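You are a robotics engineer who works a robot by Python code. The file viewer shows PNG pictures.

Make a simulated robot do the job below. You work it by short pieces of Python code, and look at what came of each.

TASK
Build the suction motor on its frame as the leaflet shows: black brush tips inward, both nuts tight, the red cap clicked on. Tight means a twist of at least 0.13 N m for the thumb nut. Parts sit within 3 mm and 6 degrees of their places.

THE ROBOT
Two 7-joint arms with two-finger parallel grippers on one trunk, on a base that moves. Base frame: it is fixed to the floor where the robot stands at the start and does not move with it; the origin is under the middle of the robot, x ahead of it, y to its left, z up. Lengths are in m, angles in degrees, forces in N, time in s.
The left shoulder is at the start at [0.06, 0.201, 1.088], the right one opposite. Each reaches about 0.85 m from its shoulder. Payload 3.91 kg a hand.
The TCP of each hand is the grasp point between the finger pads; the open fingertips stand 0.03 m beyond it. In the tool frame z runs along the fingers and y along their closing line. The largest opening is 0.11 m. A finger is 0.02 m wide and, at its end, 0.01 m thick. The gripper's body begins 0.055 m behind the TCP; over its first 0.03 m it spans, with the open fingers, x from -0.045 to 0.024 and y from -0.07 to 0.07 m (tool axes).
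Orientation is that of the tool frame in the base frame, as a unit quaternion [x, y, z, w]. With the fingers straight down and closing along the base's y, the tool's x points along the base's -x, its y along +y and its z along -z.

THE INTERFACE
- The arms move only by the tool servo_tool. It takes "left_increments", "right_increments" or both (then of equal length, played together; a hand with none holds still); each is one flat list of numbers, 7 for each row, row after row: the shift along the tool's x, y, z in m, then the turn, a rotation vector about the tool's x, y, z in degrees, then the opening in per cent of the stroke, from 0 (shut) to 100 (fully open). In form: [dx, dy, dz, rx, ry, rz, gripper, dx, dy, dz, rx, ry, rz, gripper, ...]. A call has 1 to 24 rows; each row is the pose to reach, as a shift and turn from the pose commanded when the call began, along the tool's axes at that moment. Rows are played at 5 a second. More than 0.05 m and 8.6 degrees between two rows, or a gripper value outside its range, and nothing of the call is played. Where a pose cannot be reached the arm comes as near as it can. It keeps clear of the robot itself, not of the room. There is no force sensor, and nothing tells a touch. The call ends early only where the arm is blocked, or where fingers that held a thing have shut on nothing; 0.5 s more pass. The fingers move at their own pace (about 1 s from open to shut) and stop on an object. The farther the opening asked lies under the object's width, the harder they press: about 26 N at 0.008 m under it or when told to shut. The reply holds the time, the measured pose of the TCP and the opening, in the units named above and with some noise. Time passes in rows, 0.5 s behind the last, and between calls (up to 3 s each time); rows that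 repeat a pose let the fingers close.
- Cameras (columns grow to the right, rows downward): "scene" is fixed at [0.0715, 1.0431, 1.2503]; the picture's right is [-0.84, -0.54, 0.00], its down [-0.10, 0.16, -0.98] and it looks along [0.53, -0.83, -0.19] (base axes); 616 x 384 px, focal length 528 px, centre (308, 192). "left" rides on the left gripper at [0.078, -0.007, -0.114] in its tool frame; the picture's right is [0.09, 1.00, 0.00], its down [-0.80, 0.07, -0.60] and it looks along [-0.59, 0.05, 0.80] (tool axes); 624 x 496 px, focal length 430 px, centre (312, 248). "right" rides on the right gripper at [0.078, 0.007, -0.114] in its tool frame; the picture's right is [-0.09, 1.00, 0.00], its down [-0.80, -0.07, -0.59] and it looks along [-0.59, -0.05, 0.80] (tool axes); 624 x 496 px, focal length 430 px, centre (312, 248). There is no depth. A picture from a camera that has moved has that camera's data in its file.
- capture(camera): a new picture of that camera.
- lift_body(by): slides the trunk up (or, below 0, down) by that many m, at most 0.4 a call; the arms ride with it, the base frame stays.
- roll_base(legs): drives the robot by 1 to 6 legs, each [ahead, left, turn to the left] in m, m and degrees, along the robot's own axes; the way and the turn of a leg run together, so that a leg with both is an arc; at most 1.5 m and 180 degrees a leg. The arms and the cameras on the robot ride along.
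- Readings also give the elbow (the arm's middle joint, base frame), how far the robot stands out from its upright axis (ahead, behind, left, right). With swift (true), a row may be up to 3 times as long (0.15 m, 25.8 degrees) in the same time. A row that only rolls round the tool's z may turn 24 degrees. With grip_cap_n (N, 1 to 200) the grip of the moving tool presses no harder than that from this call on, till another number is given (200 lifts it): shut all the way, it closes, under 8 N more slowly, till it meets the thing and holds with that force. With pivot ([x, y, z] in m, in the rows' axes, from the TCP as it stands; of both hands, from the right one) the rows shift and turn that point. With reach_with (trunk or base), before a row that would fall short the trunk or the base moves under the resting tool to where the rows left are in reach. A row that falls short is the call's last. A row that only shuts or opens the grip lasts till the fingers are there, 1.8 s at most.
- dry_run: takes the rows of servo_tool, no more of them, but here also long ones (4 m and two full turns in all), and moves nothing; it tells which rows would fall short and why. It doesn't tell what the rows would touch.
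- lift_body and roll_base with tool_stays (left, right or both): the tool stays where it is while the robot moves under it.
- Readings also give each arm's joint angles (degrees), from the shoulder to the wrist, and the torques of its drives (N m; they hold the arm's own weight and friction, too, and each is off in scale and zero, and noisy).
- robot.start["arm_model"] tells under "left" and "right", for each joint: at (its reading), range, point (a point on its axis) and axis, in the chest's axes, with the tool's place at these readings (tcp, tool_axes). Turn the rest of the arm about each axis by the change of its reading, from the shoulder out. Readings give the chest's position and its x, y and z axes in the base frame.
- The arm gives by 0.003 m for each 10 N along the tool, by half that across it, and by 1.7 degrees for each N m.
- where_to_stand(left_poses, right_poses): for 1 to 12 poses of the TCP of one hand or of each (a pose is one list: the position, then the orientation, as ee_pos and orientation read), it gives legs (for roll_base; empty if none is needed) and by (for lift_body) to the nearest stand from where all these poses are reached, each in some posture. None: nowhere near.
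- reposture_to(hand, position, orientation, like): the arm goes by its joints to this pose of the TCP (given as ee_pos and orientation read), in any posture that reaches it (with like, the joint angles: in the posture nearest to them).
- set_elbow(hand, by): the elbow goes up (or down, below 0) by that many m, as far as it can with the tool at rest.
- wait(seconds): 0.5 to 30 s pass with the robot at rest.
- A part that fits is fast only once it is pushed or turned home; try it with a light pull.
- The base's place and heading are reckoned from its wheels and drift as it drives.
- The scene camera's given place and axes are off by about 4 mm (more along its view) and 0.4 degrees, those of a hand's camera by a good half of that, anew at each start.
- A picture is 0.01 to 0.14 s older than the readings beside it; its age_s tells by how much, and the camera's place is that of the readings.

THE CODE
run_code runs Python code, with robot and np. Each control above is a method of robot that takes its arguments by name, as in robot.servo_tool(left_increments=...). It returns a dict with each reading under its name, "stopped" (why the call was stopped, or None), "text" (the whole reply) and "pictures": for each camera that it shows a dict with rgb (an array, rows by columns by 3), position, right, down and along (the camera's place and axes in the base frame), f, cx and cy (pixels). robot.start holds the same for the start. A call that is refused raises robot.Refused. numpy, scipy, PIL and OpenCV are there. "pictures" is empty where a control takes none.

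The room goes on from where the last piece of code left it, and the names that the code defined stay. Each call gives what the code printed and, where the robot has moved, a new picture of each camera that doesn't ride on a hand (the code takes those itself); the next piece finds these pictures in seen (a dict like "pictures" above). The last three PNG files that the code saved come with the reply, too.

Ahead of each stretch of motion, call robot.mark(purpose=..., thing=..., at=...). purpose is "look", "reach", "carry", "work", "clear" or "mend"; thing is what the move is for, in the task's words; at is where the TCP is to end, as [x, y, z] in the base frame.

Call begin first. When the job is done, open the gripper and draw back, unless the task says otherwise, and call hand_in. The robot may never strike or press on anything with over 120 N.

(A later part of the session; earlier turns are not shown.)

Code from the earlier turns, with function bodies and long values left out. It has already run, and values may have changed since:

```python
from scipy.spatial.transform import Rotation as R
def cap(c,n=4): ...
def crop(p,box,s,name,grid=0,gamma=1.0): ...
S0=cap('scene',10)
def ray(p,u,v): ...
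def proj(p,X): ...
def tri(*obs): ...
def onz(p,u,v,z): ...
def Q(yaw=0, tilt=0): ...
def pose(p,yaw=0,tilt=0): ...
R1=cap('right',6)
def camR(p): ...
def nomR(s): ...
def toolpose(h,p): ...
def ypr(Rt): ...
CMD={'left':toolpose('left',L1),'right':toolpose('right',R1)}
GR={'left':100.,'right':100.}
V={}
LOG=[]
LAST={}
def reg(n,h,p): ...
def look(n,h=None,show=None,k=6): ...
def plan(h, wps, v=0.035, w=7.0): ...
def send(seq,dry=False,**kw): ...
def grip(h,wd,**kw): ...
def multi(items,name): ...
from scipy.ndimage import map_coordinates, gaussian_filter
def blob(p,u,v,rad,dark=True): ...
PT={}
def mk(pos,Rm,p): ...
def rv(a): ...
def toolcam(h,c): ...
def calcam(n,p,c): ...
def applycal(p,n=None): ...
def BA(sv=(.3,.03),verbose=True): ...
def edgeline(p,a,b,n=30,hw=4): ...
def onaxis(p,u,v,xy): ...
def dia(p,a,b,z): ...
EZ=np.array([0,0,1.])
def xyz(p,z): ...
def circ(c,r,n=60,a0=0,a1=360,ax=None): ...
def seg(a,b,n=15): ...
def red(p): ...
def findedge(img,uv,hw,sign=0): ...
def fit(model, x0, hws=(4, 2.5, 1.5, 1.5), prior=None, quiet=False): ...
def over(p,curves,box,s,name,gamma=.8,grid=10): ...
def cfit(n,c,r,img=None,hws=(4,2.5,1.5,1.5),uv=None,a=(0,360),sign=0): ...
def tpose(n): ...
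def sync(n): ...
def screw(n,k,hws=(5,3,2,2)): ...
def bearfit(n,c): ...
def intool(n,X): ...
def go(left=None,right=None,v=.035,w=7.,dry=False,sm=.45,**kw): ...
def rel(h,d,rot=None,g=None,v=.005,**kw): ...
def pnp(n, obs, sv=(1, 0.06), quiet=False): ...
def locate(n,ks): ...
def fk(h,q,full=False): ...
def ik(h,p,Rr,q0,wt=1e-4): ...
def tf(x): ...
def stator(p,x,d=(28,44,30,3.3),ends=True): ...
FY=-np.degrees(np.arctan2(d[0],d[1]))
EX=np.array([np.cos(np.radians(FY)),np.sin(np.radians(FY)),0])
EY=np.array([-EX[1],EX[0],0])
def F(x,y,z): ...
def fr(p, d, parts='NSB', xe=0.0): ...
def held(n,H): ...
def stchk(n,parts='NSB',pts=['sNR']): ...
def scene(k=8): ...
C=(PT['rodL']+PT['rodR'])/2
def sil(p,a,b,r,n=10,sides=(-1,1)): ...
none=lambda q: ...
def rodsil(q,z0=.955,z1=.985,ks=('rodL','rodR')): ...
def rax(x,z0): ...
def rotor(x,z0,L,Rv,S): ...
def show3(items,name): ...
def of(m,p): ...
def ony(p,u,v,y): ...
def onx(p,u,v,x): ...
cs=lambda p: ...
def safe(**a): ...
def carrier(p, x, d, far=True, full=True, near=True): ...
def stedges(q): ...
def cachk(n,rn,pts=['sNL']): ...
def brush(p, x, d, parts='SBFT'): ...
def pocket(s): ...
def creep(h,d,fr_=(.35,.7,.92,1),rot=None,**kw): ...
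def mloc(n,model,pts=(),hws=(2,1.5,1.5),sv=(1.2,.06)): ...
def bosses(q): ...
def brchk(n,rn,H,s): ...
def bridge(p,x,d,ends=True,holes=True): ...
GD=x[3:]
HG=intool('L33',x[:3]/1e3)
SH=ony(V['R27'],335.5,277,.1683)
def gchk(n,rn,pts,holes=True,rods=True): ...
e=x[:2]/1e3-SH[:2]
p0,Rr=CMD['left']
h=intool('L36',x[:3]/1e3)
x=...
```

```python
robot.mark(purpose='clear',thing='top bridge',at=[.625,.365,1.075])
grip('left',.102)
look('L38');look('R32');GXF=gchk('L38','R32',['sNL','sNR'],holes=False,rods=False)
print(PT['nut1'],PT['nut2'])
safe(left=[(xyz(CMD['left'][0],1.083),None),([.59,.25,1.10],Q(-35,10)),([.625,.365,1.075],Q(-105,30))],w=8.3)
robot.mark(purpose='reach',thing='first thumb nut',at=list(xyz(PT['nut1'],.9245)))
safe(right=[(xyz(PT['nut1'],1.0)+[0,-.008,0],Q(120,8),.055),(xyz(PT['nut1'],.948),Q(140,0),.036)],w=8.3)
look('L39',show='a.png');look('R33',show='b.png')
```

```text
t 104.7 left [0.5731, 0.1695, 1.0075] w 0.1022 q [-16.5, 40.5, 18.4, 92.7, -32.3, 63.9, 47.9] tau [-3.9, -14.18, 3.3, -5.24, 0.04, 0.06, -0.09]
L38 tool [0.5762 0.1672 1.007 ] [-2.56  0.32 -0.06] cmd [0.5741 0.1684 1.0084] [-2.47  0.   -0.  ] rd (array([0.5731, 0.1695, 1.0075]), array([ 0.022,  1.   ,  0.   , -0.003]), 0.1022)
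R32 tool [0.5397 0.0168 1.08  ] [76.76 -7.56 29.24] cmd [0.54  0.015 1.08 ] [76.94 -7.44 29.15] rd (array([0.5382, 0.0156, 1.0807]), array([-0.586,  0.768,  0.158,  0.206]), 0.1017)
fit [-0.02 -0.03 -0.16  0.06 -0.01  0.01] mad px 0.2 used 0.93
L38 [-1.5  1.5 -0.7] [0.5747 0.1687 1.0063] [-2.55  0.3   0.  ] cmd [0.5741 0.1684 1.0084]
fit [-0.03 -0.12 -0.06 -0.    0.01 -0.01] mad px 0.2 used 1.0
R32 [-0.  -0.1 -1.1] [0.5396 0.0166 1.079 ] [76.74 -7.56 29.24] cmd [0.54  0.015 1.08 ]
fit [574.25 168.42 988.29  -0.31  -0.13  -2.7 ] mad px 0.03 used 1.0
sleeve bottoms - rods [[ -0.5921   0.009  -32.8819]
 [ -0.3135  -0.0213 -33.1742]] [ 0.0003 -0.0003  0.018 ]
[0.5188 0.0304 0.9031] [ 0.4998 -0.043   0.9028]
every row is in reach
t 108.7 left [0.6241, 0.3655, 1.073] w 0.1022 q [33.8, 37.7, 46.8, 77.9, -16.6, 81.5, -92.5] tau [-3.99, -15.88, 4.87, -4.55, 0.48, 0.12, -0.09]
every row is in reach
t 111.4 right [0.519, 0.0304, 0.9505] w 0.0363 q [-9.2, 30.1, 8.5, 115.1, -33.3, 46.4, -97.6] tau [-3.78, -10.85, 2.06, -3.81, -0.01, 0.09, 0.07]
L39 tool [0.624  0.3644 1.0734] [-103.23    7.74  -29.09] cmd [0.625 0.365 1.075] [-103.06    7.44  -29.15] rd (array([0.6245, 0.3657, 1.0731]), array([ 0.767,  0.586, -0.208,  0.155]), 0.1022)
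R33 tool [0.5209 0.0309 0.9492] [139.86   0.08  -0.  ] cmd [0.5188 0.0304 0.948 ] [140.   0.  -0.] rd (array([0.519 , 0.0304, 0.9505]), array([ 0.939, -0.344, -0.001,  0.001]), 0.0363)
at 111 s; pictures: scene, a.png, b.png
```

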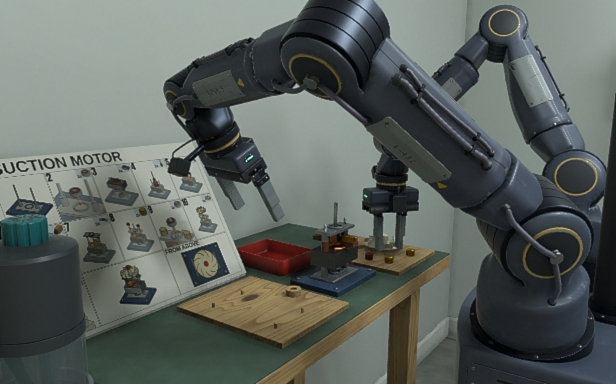

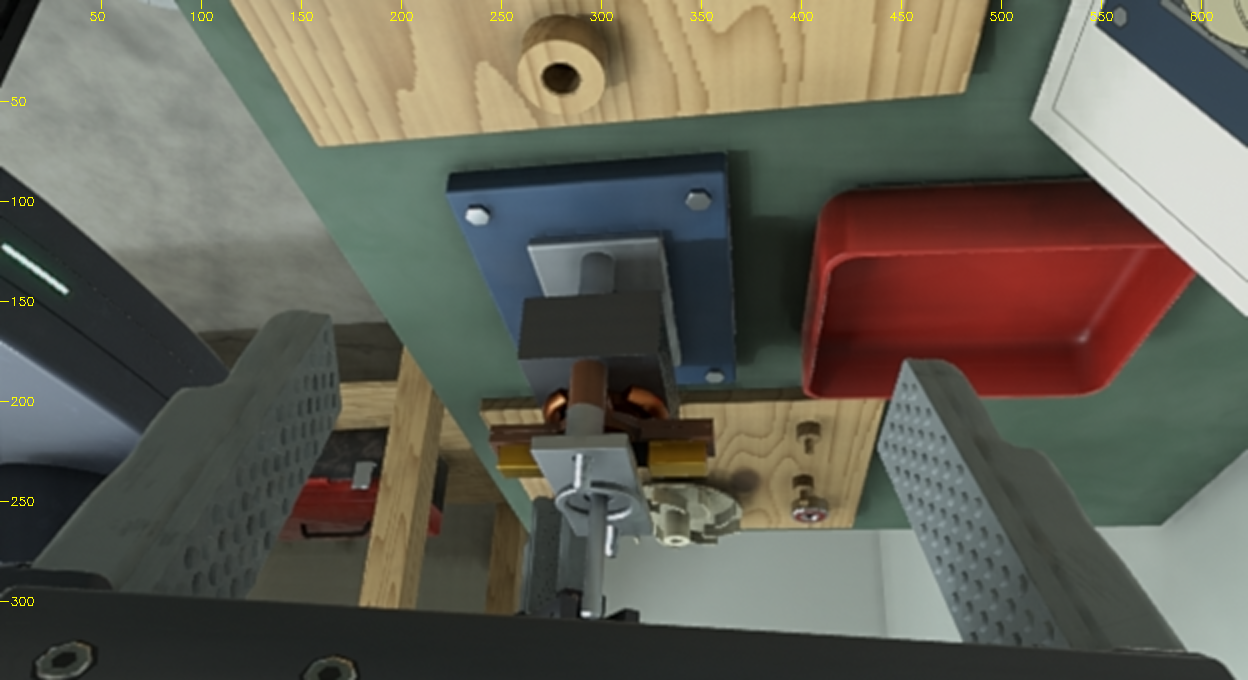

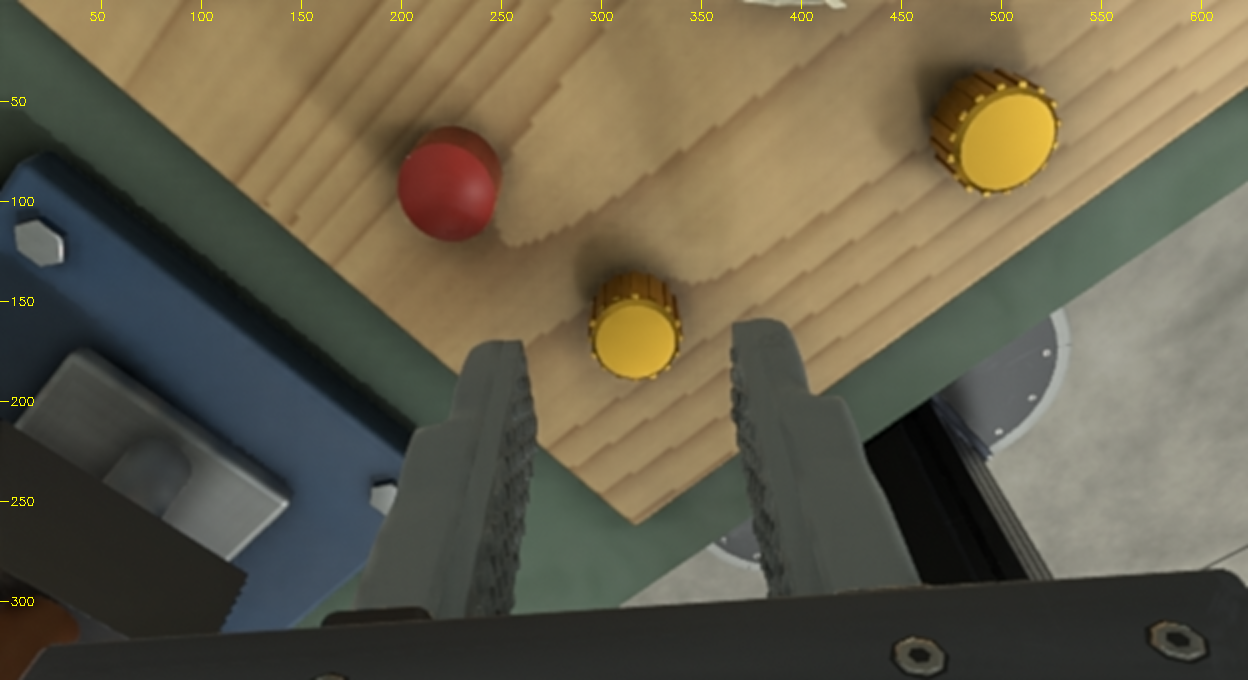

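```python
p=V['R33'];yel=lambda p:(p['rgb'][...,0]+p['rgb'][...,1])[...,None]/2
u1=cfit('R33',PT['nut1'],.0085,yel,uv=(317,170),hws=(2,1.5,1.5));u2=cfit('R33',PT['nut2'],.0085,yel,uv=(503,70.5),hws=(2,1.5,1.5))
us=cfit('R33',PT['sFR'],.0045,lambda p:p['rgb'][...,:1],uv=(19,120.5),hws=(2,1.5))
pnp('R33',[(PT['nut1'],u1),(PT['nut2'],u2),(PT['sFR'],us),(PT['bR1'],(317.5,262))])
mloc('L39',none,['sNL','sFL','sFR'])
N1=onz(p,*u1,.903);N2=onz(p,*u2,.903);print(N1,N2)
print(tri((p,*u1),(R1,187.2,77.6),(S0,388.5,255.5)))
e=tpose('R33')[0]-CMD['right'][0];print(e)
multi([(p,(285,125,350,200),9,10,.7),(p,(190,55,260,130),9,10,.7)],'b.png')
g=xyz(N1,.9243)-.7*e
safe(right=[(g,Q(140),.031)],v=.012)
grip('right',0,grip_cap_n=20)
p=look('R34',show='a.png')
```

```text
fit [519.78  30.59   7.94] mad px 0.07 used 1.0
fit [500.51 -42.62   7.96] mad px 0.09 used 1.0
fit [616.02 101.89   4.53] mad px 0.33 used 1.0
pnp R33 [-0.54 -0.2   0.89  0.05  0.    0.11] [ 0.8 -0.2 -0.1 -0.3  0.   0.3 -0.9  1. ] [0.5204 0.0307 0.9501]
fit [ 0.38  0.43  0.29  0.    0.02 -0.01] mad px 0.2 used 1.0
L39 [ 1.4 -0.1  0.3] [0.6254 0.3644 1.0737] [-103.23    7.76  -29.09] cmd [0.625 0.365 1.075]
[0.5189 0.0308 0.903 ] [ 0.4998 -0.0429  0.903 ]
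(array([0.5189, 0.0307, 0.9037]), [array([0.1, 0.6]), array([-0.1,  0.5]), array([0.1, 0.1])])
[0.0016 0.0003 0.0021]
every row is in reach
t 112.5 right [0.5182, 0.0299, 0.9245] w 0.0307 q [-10.4, 33.7, 5.3, 116.0, -34.9, 41.4, -96.2] tau [-4.23, -10.47, 2.24, -3.8, 0.04, 0.09, 0.05]
t 113.6 right [0.5186, 0.03, 0.9242] w 0.0173 q [-10.3, 33.7, 5.3, 116.1, -35.0, 41.1, -96.3] tau [-3.19, -11.29, 2.08, -2.91, 0.06, 0.11, -0.04]
R34 tool [0.5199 0.0314 0.9228] [139.9    0.03   0.14] cmd [0.5177 0.0306 0.9229] [140.   0.  -0.] rd (array([0.5186, 0.03  , 0.9242]), array([ 0.939, -0.344,  0.   , -0.001]), 0.0173)
at 114 s; pictures: scene, b.png, a.png
```

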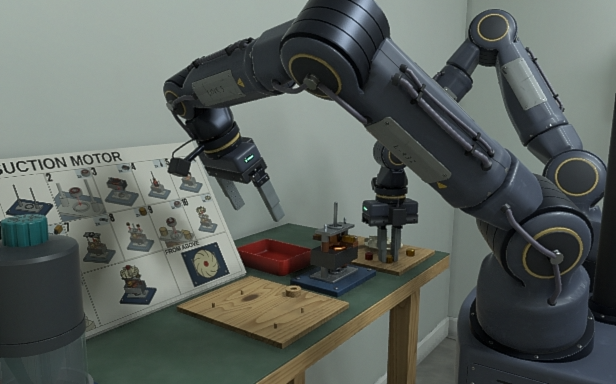

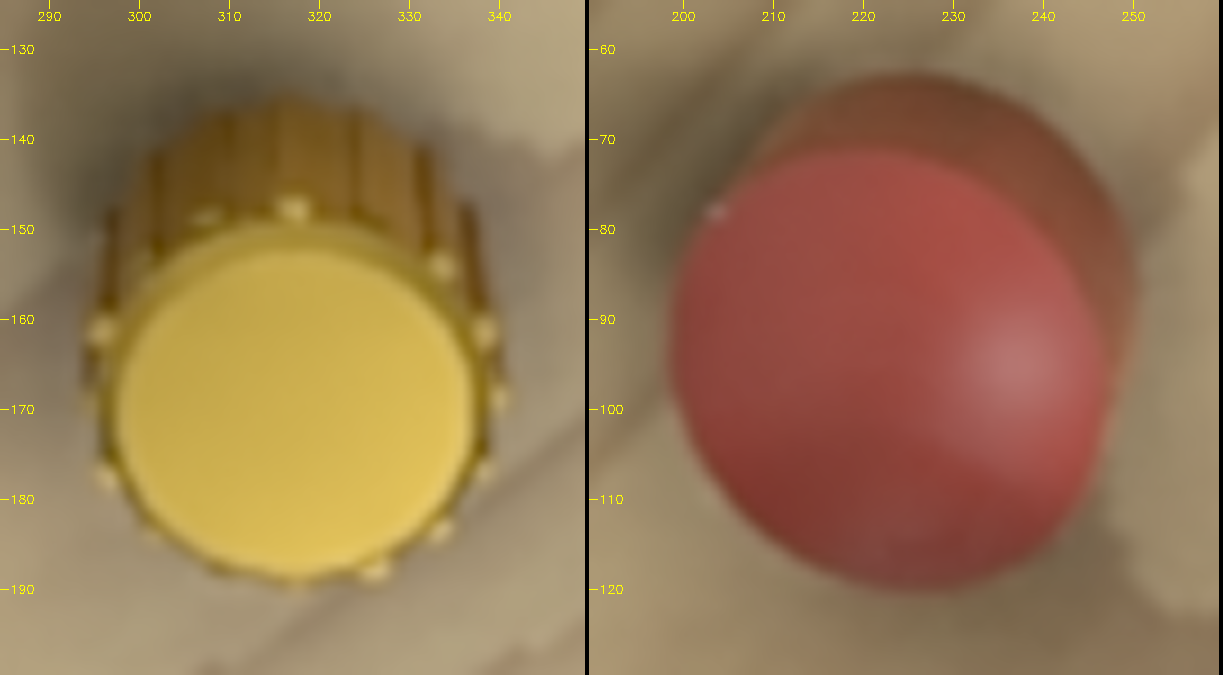

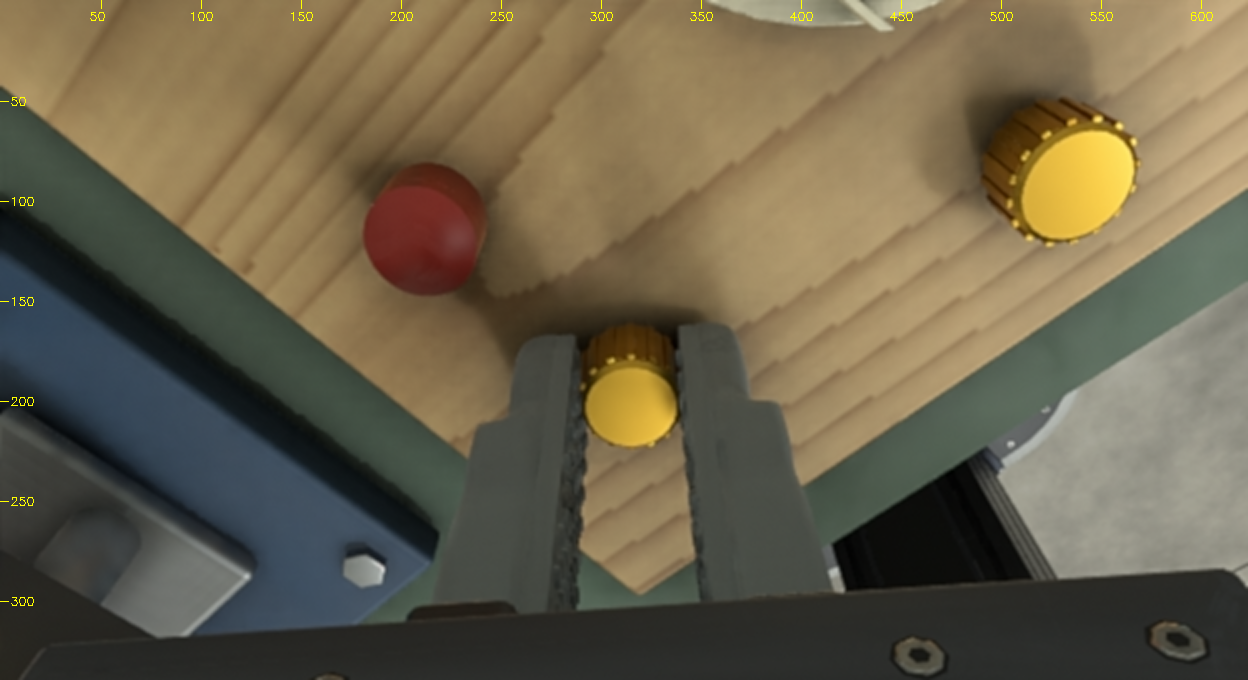

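```python
u2=cfit('R34',N2,.008,yel,uv=(539,91),hws=(2,1.5,1.5));us=cfit('R34',PT['sNR'],.0045,lambda p:p['rgb'][...,:1],uv=(181.5,285),hws=(2,1.5))
pnp('R34',[(N2,u2),(PT['sNR'],us)])
u1=cfit('R34',N1,.008,yel,uv=(315.3,202.5),hws=(2,1.5,1.5));HN=intool('R34',onz(p,*u1,.903));print(HN)
NY=210
hov=xyz(PT['rodL'],1.0013+.014+.004)-Q(NY).apply(HN)-[.001,.0003,0]
robot.mark(purpose='carry',thing='first thumb nut',at=list(xyz(PT['rodL'],1.026)))
p0=CMD['right'][0]
r=safe(right=[(p0+.04*EZ,None,None,.025),([.525,.08,1.05],Q(165)),([.548,.18,1.09],Q(195)),(xyz(hov,1.075)+[-.002,.001,0],Q(NY)),(hov,None,None,.016)],v=.032,w=8,sm=.3)
print(r['text']);look('R35',show='a.png');look('L40',show='b.png')
```

```text
fit [499.35 -43.03   8.02] mad px 0.1 used 1.0
fit [528.08 105.67   4.49] mad px 0.21 used 1.0
pnp R34 [ 0.47  0.24  0.5   0.04 -0.    0.13] [-0.1 -0.2  0.1  0.4] [0.5204 0.0316 0.9233]
fit [519.94  32.19   8.08] mad px 0.11 used 1.0
[-0.0006 -0.0001  0.0203]
every row is in reach
t 117.0 right [0.5764, 0.2046, 1.0399] w 0.0173 q [-19.6, 46.4, 27.4, 82.2, -35.8, 73.5, -152.2] tau [-5.11, -13.97, 3.54, -5.44, 0.11, 0.09, -0.03]
time: 117.0
left_ee_pos: [0.6245, 0.3661, 1.073]
left_orientation: [0.767, 0.586, -0.208, 0.155]
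left_width: 0.1022
left_joint angles: [33.9, 37.5, 46.8, 78.0, -16.6, 81.4, -92.4]
left_joint torques: [-4.53, -15.43, 4.88, -4.39, 0.47, 0.04, -0.03]
left_elbow: [0.3577, 0.5569, 1.3004]
right_ee_pos: [0.5764, 0.2046, 1.0399]
right_orientation: [0.966, 0.258, -0.001, -0.002]
right_width: 0.0173
right_joint angles: [-19.6, 46.4, 27.4, 82.2, -35.8, 73.5, -152.2]
right_joint torques: [-5.11, -13.97, 3.54, -5.44, 0.11, 0.09, -0.03]
right_elbow: [0.4142, -0.049, 1.3367]
right joints allow a turn about the tool's z of: [360.0, -30.0]
trunk travel left (down, up): [-0.532, 0.058]
robot x, y, heading: [0.1192, 0.1516, -0.2]
stands out: [0.576, 0.287, 0.48, 0.291]
chest position: [0.1248, 0.156, 1.0887]
chest axes: [[1.0, -0.0014, -0.0022], [0.0014, 1.0, -0.0009], [0.0022, 0.0009, 1.0]]
R35 tool [0.5752 0.2057 1.039 ] [-150.04    0.16    0.07] cmd [0.5759 0.2042 1.0396] [-150.    0.   -0.] rd (array([0.5764, 0.2046, 1.0399]), array([ 0.966,  0.258, -0.001, -0.002]), 0.0173)
L40 tool [0.624  0.3648 1.0733] [-103.23    7.74  -29.12] cmd [0.625 0.365 1.075] [-103.06    7.44  -29.15] rd (array([0.6245, 0.3661, 1.073 ]), array([ 0.767,  0.586, -0.208,  0.155]), 0.1022)
at 117 s; pictures: scene, a.png, b.png
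```

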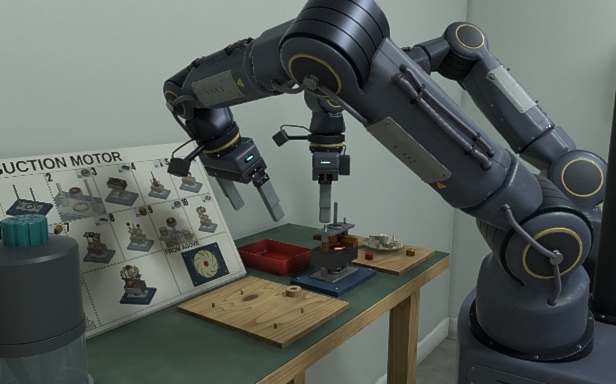

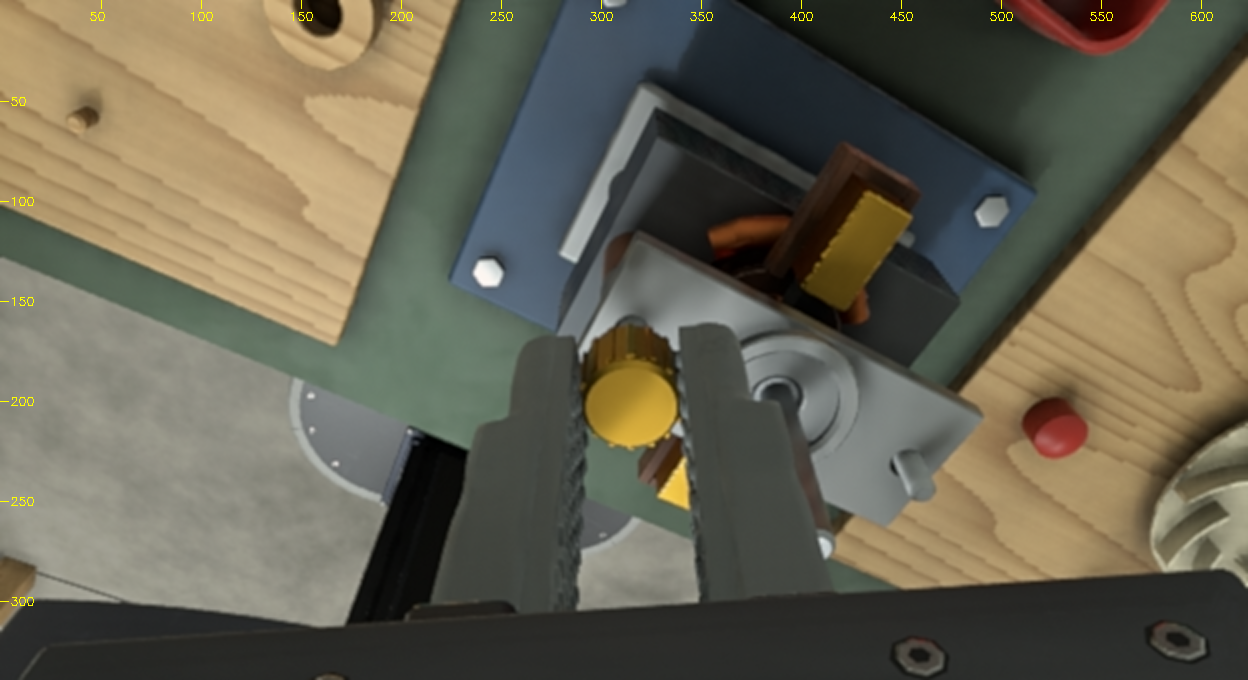

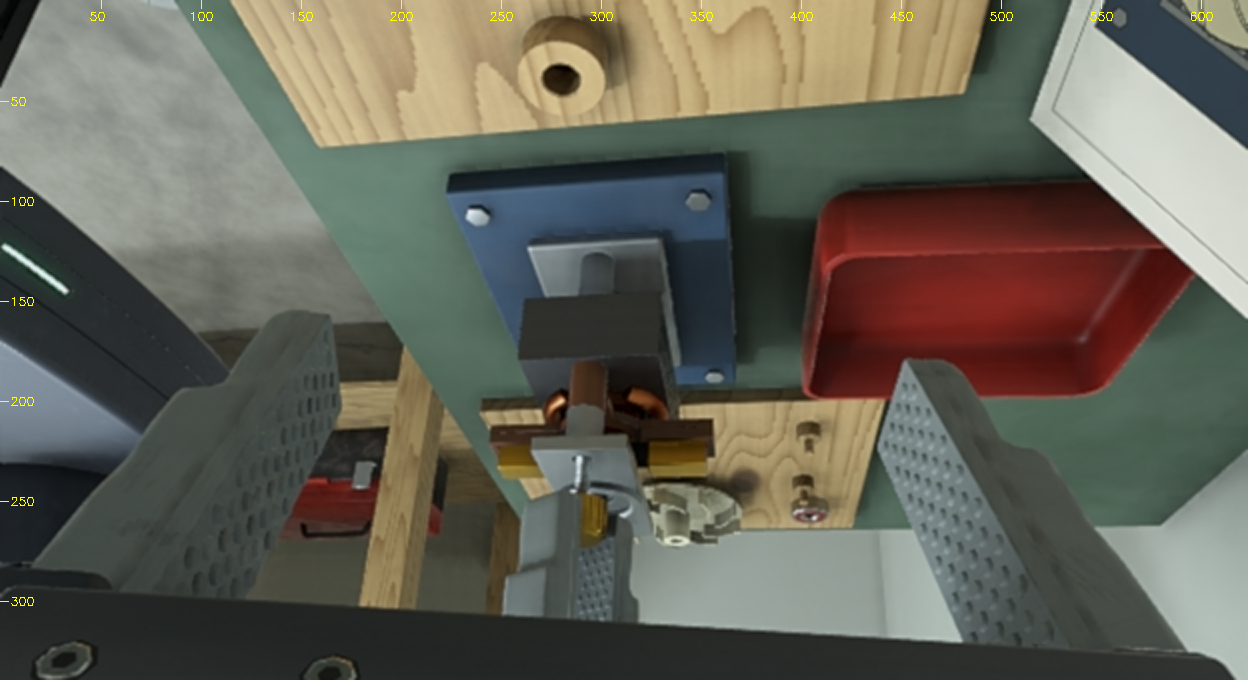

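```python
GXF=np.array([574.25,168.4,988.3,0,0,-2.65])
def visible(n,X,wd):
    # false where the fingers or the body hide the point
    uv=proj(V[n],X);t=tpose(n);o=intool(n,V[n]['position']);ok=(uv[...,1].max()<283)&(uv[...,1].min()>3)&(uv[...,0].min()>3)&(uv[...,0].max()<620)
    P=t[1].inv().apply(np.atleast_2d(X)-t[0])
    for s in np.linspace(.3,1,40):
        q=o+(P-o)*s
        if np.any((np.abs(q[:,0])<.013)&(np.abs(q[:,1])<wd/2+.0165)&(q[:,2]<.036)): return False
    return bool(ok)
def autoloc(n,wd=None,skip=(),occl=None):
    wd=LAST[V[n]['hand']+'_width'] if wd is None else wd;T=tf(GXF);a,b=GD[:2]/1e3
    cs=[T(seg([t*a,s*y0,0],[t*a,s*(y0+.01),0],8)) for s in(-1,1) for t in(-1,1) for y0 in(.021,.032)]+[T(seg([x0,s*b,0],[x0+.014,s*b,0],8)) for s in(-1,1) for x0 in(-.015,.001)]
    cs=[c for c in cs if visible(n,c,wd)];pts=[]
    for k in('sNL','sNR','sFL','sFR'):
        P=circ(PT[k],.005,8);o=V[n]['position'];hid=False
        for z,hx,hy in[(z,.029,.045) for z in(.918,.933,.948)]+[(.965,.048,.011),(.976,.044,.007),(.988,.019,.045)]:
            q=P+(o-P)*((z-P[:,2])/(o[2]-P[:,2]))[:,None]-C
            hid|=np.any((np.abs(q@EX)<hx)&(np.abs(q@EY)<hy))
        if k not in skip and not hid and visible(n,P,wd): pts.append(k)
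    print(len(cs),pts);return mloc(n,lambda q:[(q,c) for c in cs],pts)
def nutchk(n,ln,rod,save=True):
    c1=autoloc(n);mloc(ln,none,['sNL','sFL','sFR']);p=V[n];b=held(n,HN)
    x=fit(lambda x:[(p,circ(x/1e3,.00807,48),yel(p))],b*1e3,(3,2,1.5))/1e3
    print('nut top - rod top',(b-PT[rod])*1e3,'free fit',(x-PT[rod])*1e3,'px',proj(p,x))
    cc=[circ(b,.009,30),circ(b-.014*EZ,.009,30),circ(PT[rod],.003,12)];S=scene(6)
    if save: over(p,c1+[circ(x,.008,30)],(130,40,520,300),3,'a.png');show3([(V[ln],cc,(250,205,335,300),8),(S,cc,(310,195,360,250),14)],'b.png')
    return b-PT[rod]
e=nutchk('R35','L40','rodL')
```

```text
7 ['sNL', 'sFR']
fit [ 0.59  0.05 -0.11 -0.01  0.38 -0.07] mad px 0.2 used 0.98
R35 [ 2.1 -1.   1.4] [0.5773 0.2047 1.0404] [-150.11    0.54    0.06] cmd [0.5759 0.2042 1.0396]
fit [-0.05  0.04 -0.04  0.01  0.02 -0.01] mad px 0.11 used 1.0
L40 [1.5 0.  0.5] [0.6255 0.3649 1.0738] [-103.23    7.76  -29.1 ] cmd [0.625 0.365 1.075]
fit [ 576.59  204.57 1020.3 ] mad px 0.12 used 0.98
nut top - rod top [ 0.1694  0.2287 18.8128] free fit [ 0.2831  0.2754 19.02  ] px [315.1482 203.6148]
at 117 s; pictures: a.png, b.png
```

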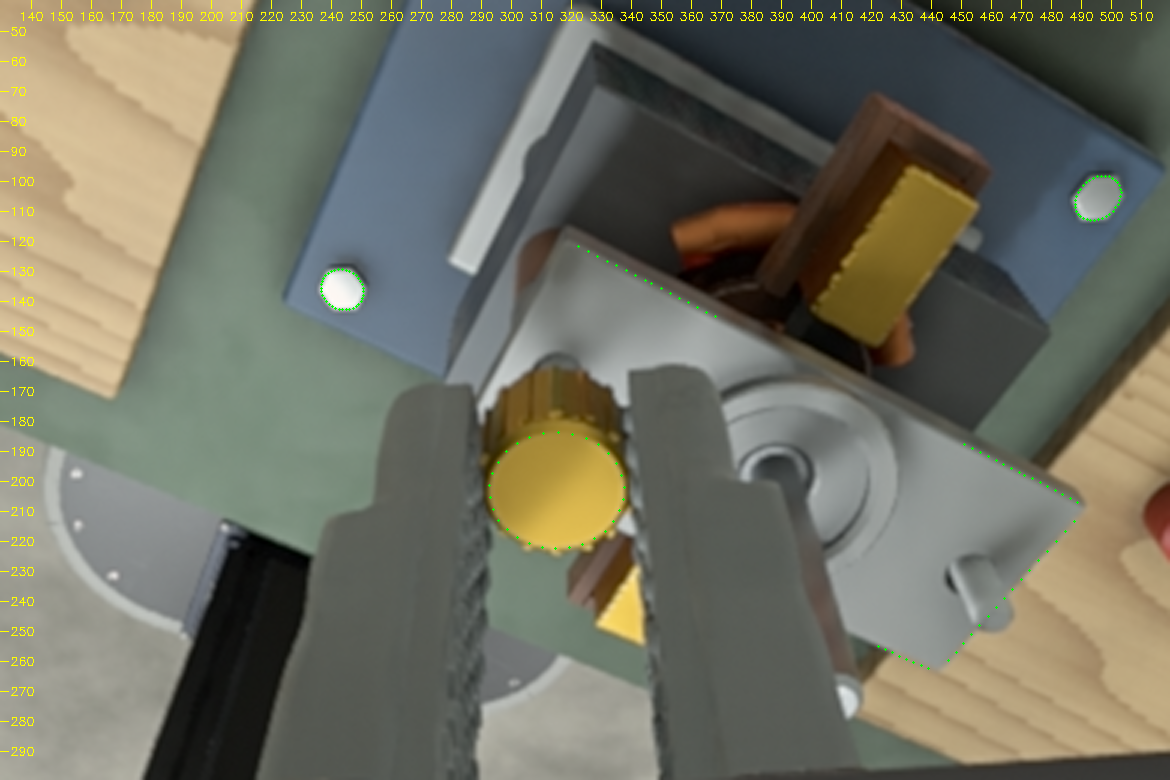

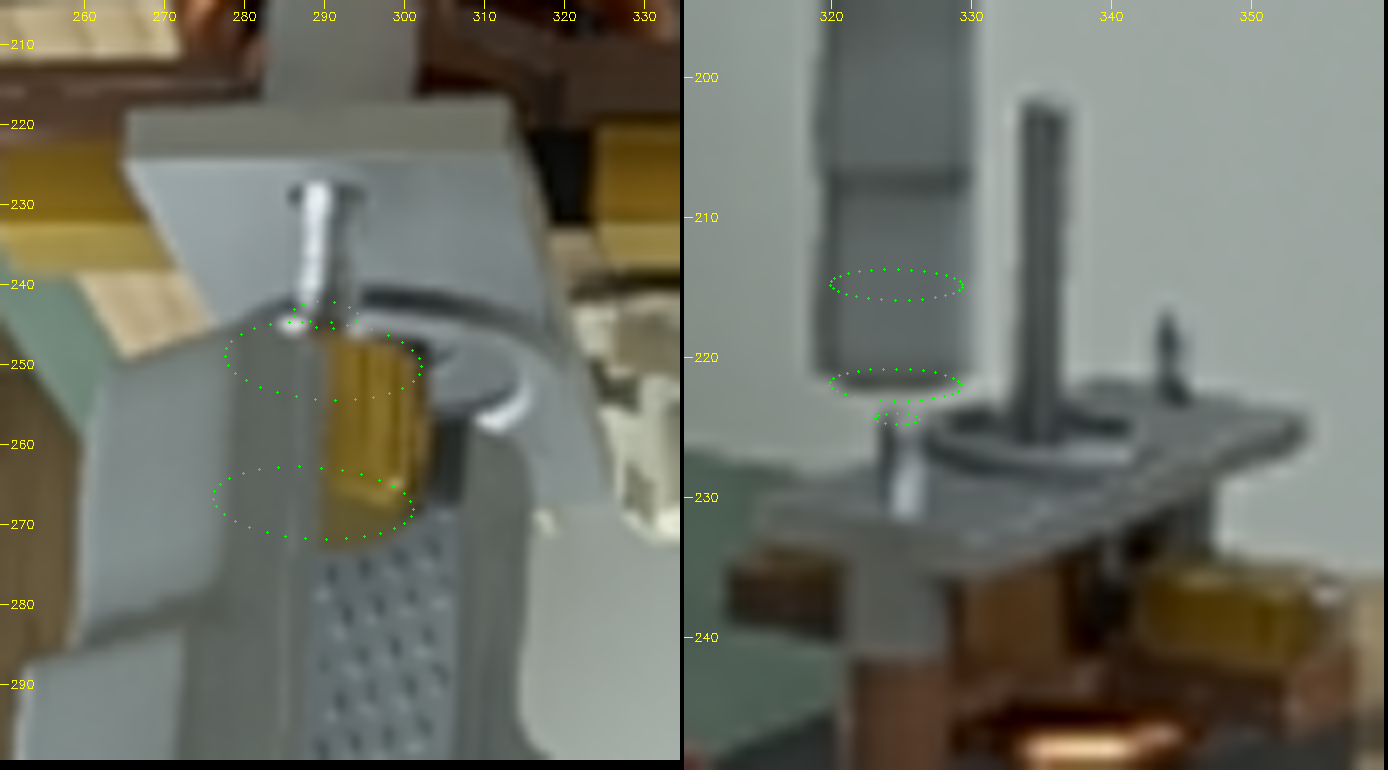

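```python
p0,Rr=CMD['right']
send({'right':[(p0+[-.0002,0,-z],Rr,0) for z in(.0015,.004,.0065,.0085,.01)]})
look('R36');look('L41');e=nutchk('R36','L41','rodL')
```

```text
t 118.2 right [0.5744, 0.2054, 1.0318] w 0.0173 q [-19.4, 47.1, 27.1, 82.9, -36.2, 72.3, -152.0] tau [-5.04, -14.24, 3.42, -5.32, -0.12, -0.42, 0.04]
R36 tool [0.5764 0.2053 1.0316] [-150.15    0.3     0.16] cmd [0.5757 0.2042 1.0296] [-150.    0.   -0.] rd (array([0.5744, 0.2054, 1.0318]), array([ 0.966,  0.258, -0.002, -0.001]), 0.0173)
L41 tool [0.624  0.3646 1.0733] [-103.23    7.74  -29.11] cmd [0.625 0.365 1.075] [-103.06    7.44  -29.15] rd (array([0.6245, 0.366 , 1.073 ]), array([ 0.767,  0.586, -0.208,  0.155]), 0.1022)
6 ['sNL', 'sFR']
fit [ 0.27 -0.11 -0.34 -0.03  0.22  0.03] mad px 0.21 used 0.99
R36 [ 0.8 -1.1 -0.8] [0.5771 0.2042 1.0307] [-150.12    0.51    0.13] cmd [0.5757 0.2042 1.0296]
fit [-0.01  0.11 -0.05  0.01  0.03 -0.  ] mad px 0.1 used 1.0
L41 [1.5 0.1 0.5] [0.6255 0.3647 1.0738] [-103.22    7.76  -29.1 ] cmd [0.625 0.365 1.075]
fit [ 576.23  203.95 1010.21] mad px 0.13 used 0.98
nut top - rod top [ 0.0326 -0.2897  9.1951] free fit [-0.0795 -0.3382  8.9304] px [315.1187 203.5207]
at 118 s; pictures: scene, a.png, b.png
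```

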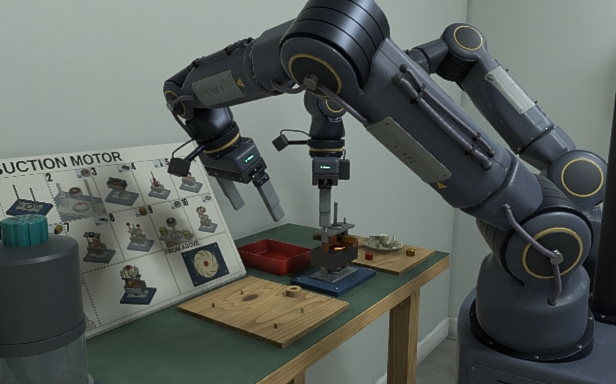

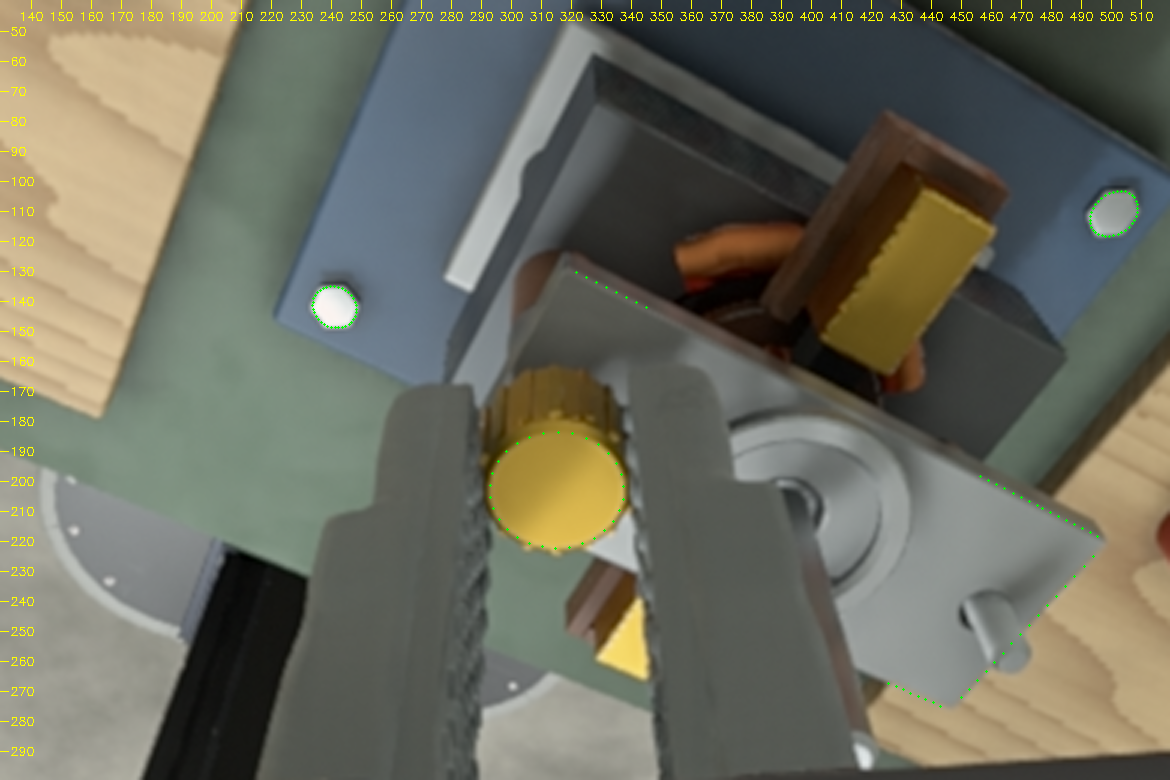

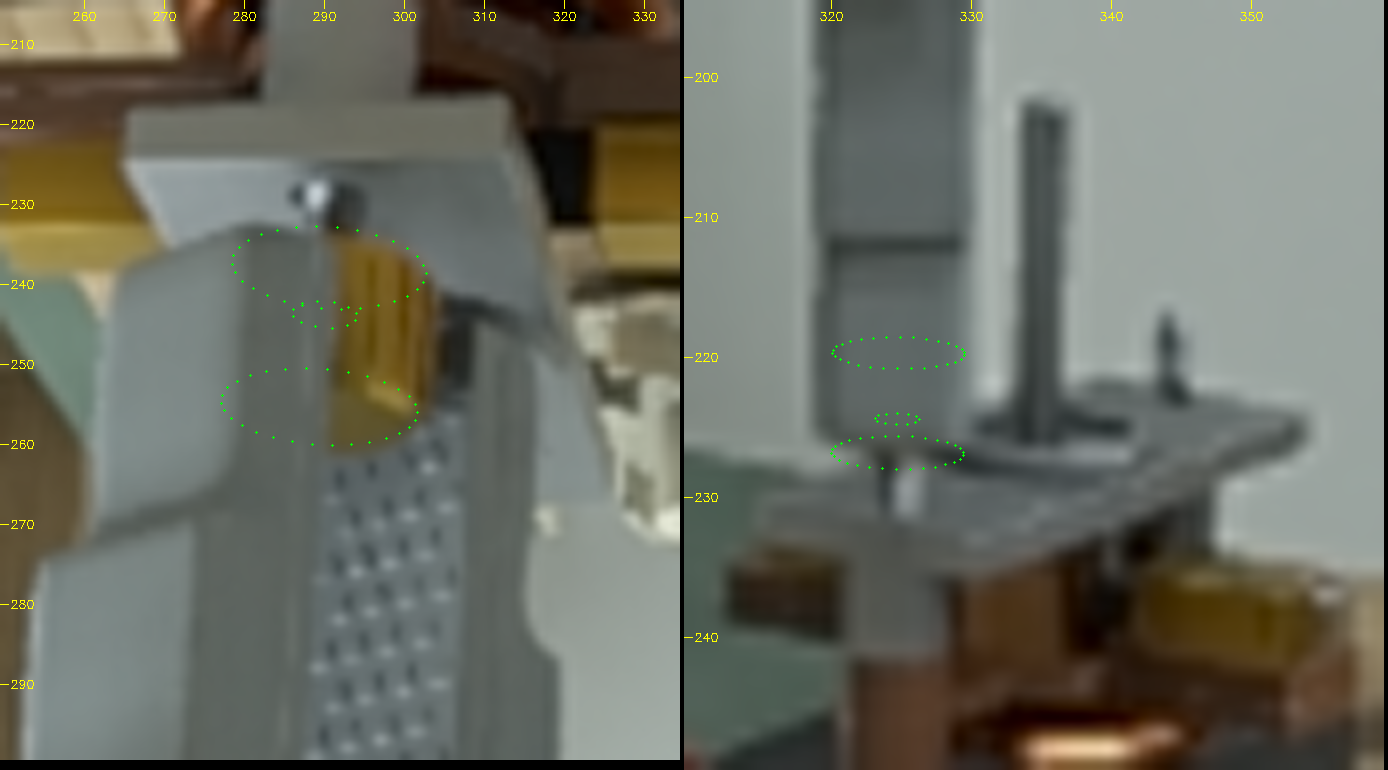

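```python
p0,Rr=CMD['right']
send({'right':[(p0+[-.0003,0,-z],Rr,0) for z in(.0015,.003,.0045,.0055)]})
look('R37');look('L42');e=nutchk('R37','L42','rodL')
```

```text
t 119.3 right [0.5745, 0.2036, 1.0279] w 0.0173 q [-19.3, 47.2, 26.9, 83.4, -36.5, 71.5, -151.7] tau [-4.25, -12.82, 3.38, -3.56, 0.25, -0.09, 0.04]
R37 tool [0.5759 0.2051 1.0266] [-150.08    0.09    0.11] cmd [0.5754 0.2042 1.0241] [-150.    0.   -0.] rd (array([0.5745, 0.2036, 1.0279]), array([ 0.966,  0.258, -0.001, -0.002]), 0.0173)
L42 tool [0.6239 0.3646 1.0733] [-103.23    7.73  -29.1 ] cmd [0.625 0.365 1.075] [-103.06    7.44  -29.15] rd (array([0.6244, 0.3659, 1.073 ]), array([ 0.767,  0.586, -0.208,  0.155]), 0.1022)
6 ['sNL', 'sFR']
fit [ 0.75  0.19  0.24 -0.01  0.3   0.01] mad px 0.2 used 0.98
R37 [ 0.8 -1.3  0.2] [0.5767 0.2038 1.0269] [-150.07    0.39    0.1 ] cmd [0.5754 0.2042 1.0241]
fit [ 0.03 -0.04 -0.1   0.01  0.04 -0.  ] mad px 0.13 used 1.0
L42 [1.5 0.5 0.9] [0.6254 0.3651 1.0742] [-103.22    7.76  -29.09] cmd [0.625 0.365 1.075]
fit [ 575.67  203.5  1005.85] mad px 0.21 used 0.94
nut top - rod top [-0.3898 -0.695   5.3438] free fit [-0.6362 -0.7858  4.5746] px [315.0599 203.1322]
at 119 s; pictures: scene, a.png, b.png
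```

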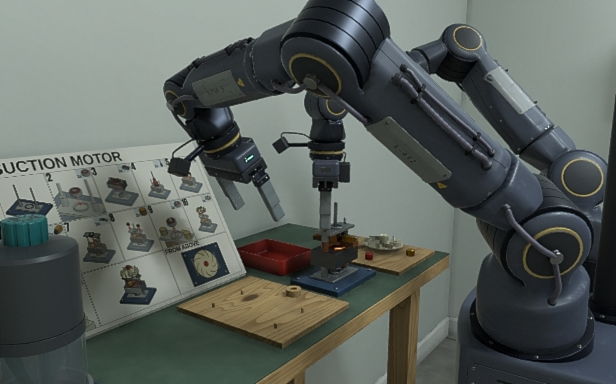

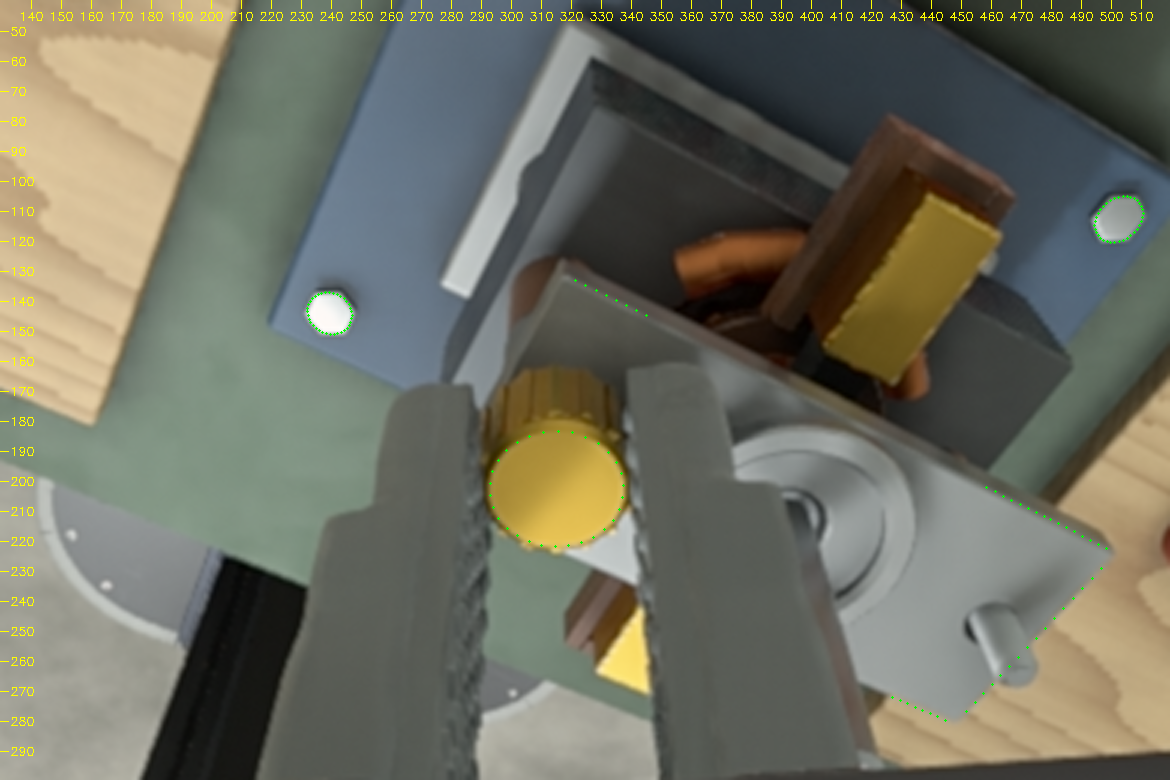

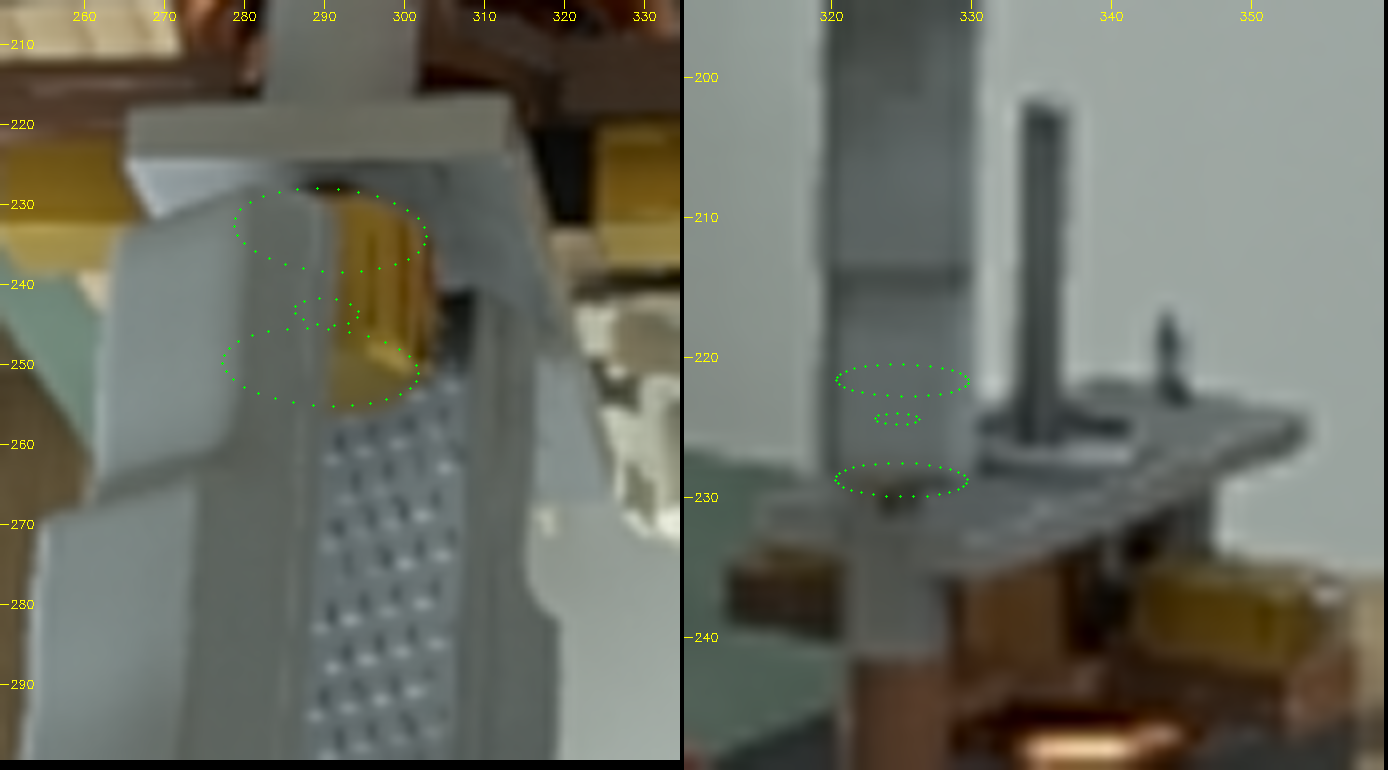

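```python
def ribs(n):
    # phase of the knurls in the tool frame, degrees of 22.5
    p=V[n];t=tpose(n);b=held(n,HN)
    x=fit(lambda x:[(p,circ(np.r_[x/1e3,b[2]],.00807,48),yel(p))],b[:2]*1e3,(4,3,2,1.5),quiet=True)/1e3;b=np.r_[x,b[2]]
    a=np.linspace(-56.25,56.25,200,endpoint=False);ex,ey=t[1].apply([1,0,0]),t[1].apply([0,1,0]);s=0
    for dz in(.004,.006,.008,.01):
        uv=proj(p,b-dz*EZ+.0092*(np.cos(np.radians(a))[:,None]*ex+np.sin(np.radians(a))[:,None]*ey));s=s+map_coordinates(yel(p)[...,0],[uv[:,1],uv[:,0]],order=1)
    s=np.log(s);s=s-gaussian_filter(s,25);z=(s*np.exp(1j*np.radians(a*16))).mean()
    return round(float(np.degrees(np.angle(z))/16),1),round(float(abs(z)),3),intool(n,b)
def turn(deg,step=20):
    n=int(np.ceil(abs(deg)/step));p0,Rr=CMD['right'];piv=np.array([HN[0],HN[1],0]);rows=[]
    for i in range(n): rows+=[0,0,0,0,0,deg*(i+1)/n,GR['right']]
    r=robot.servo_tool(right_increments=[float(v) for v in rows],pivot=[float(v) for v in piv])
    LAST.clear();LAST.update({k:v for k,v in r.items() if k!='pictures'});LOG.append(dict(LAST))
    R1_=Rr*R.from_euler('z',deg,degrees=True);CMD['right']=(p0+Rr.apply(piv)-R1_.apply(piv),R1_)
    print('t',r['time'],r['right_ee_pos'],'w',r['right_width'],'q',r['right_joint angles'],'tau',r['right_joint torques'],r['stopped'])
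    if r['stopped']: print(r['text']);raise Exception('stopped')
    return r
robot.mark(purpose='work',thing='first thumb nut',at=list(xyz(PT['rodL'],1.024)))
print(ribs('R35'),ribs('R37'))
turn(100)
look('R38');look('L43');e=nutchk('R38','L43','rodL');print(ribs('R38'))
```

```text
(-4.2, 0.022, array([-0.0006, -0.0001,  0.0203])) (-5.5, 0.026, array([-0.0005, -0.0001,  0.0203]))
t 120.8 [0.5744, 0.2036, 1.0274] w 0.0173 q [-33.2, 44.2, 4.6, 83.8, -21.0, 65.7, -62.3] tau [-4.63, -12.16, 1.74, -4.04, 0.39, 0.2, 0.05] None
R38 tool [0.5761 0.205  1.027 ] [110.01  -0.13   0.26] cmd [0.5749 0.2033 1.0241] [110.   0.  -0.] rd (array([0.5744, 0.2036, 1.0274]), array([ 0.819, -0.574,  0.   , -0.002]), 0.0173)
L43 tool [0.6242 0.3648 1.0733] [-103.23    7.75  -29.12] cmd [0.625 0.365 1.075] [-103.06    7.44  -29.15] rd (array([0.6246, 0.3661, 1.073 ]), array([ 0.767,  0.586, -0.208,  0.155]), 0.1022)
2 ['sFL']
fit [-0.23  0.35 -0.98  0.   -0.01  0.  ] mad px 0.2 used 0.97
R38 [ 0.3 -0.7  0. ] [0.5763 0.2044 1.027 ] [110.01  -0.14   0.26] cmd [0.5749 0.2033 1.0241]
fit [-0.05  0.03 -0.09  0.01  0.02 -0.  ] mad px 0.11 used 1.0
L43 [1.4 0.  0.4] [0.6256 0.3649 1.0738] [-103.22    7.77  -29.11] cmd [0.625 0.365 1.075]
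fit [ 576.4   204.74 1007.71] mad px 0.22 used 0.92
nut top - rod top [-0.0275  0.8083  5.4741] free fit [0.0935 0.446  6.4318] px [315.0803 204.0727]
(9.6, 0.016, array([-0.0008, -0.0002,  0.0203]))
at 121 s; pictures: scene, a.png, b.png
```

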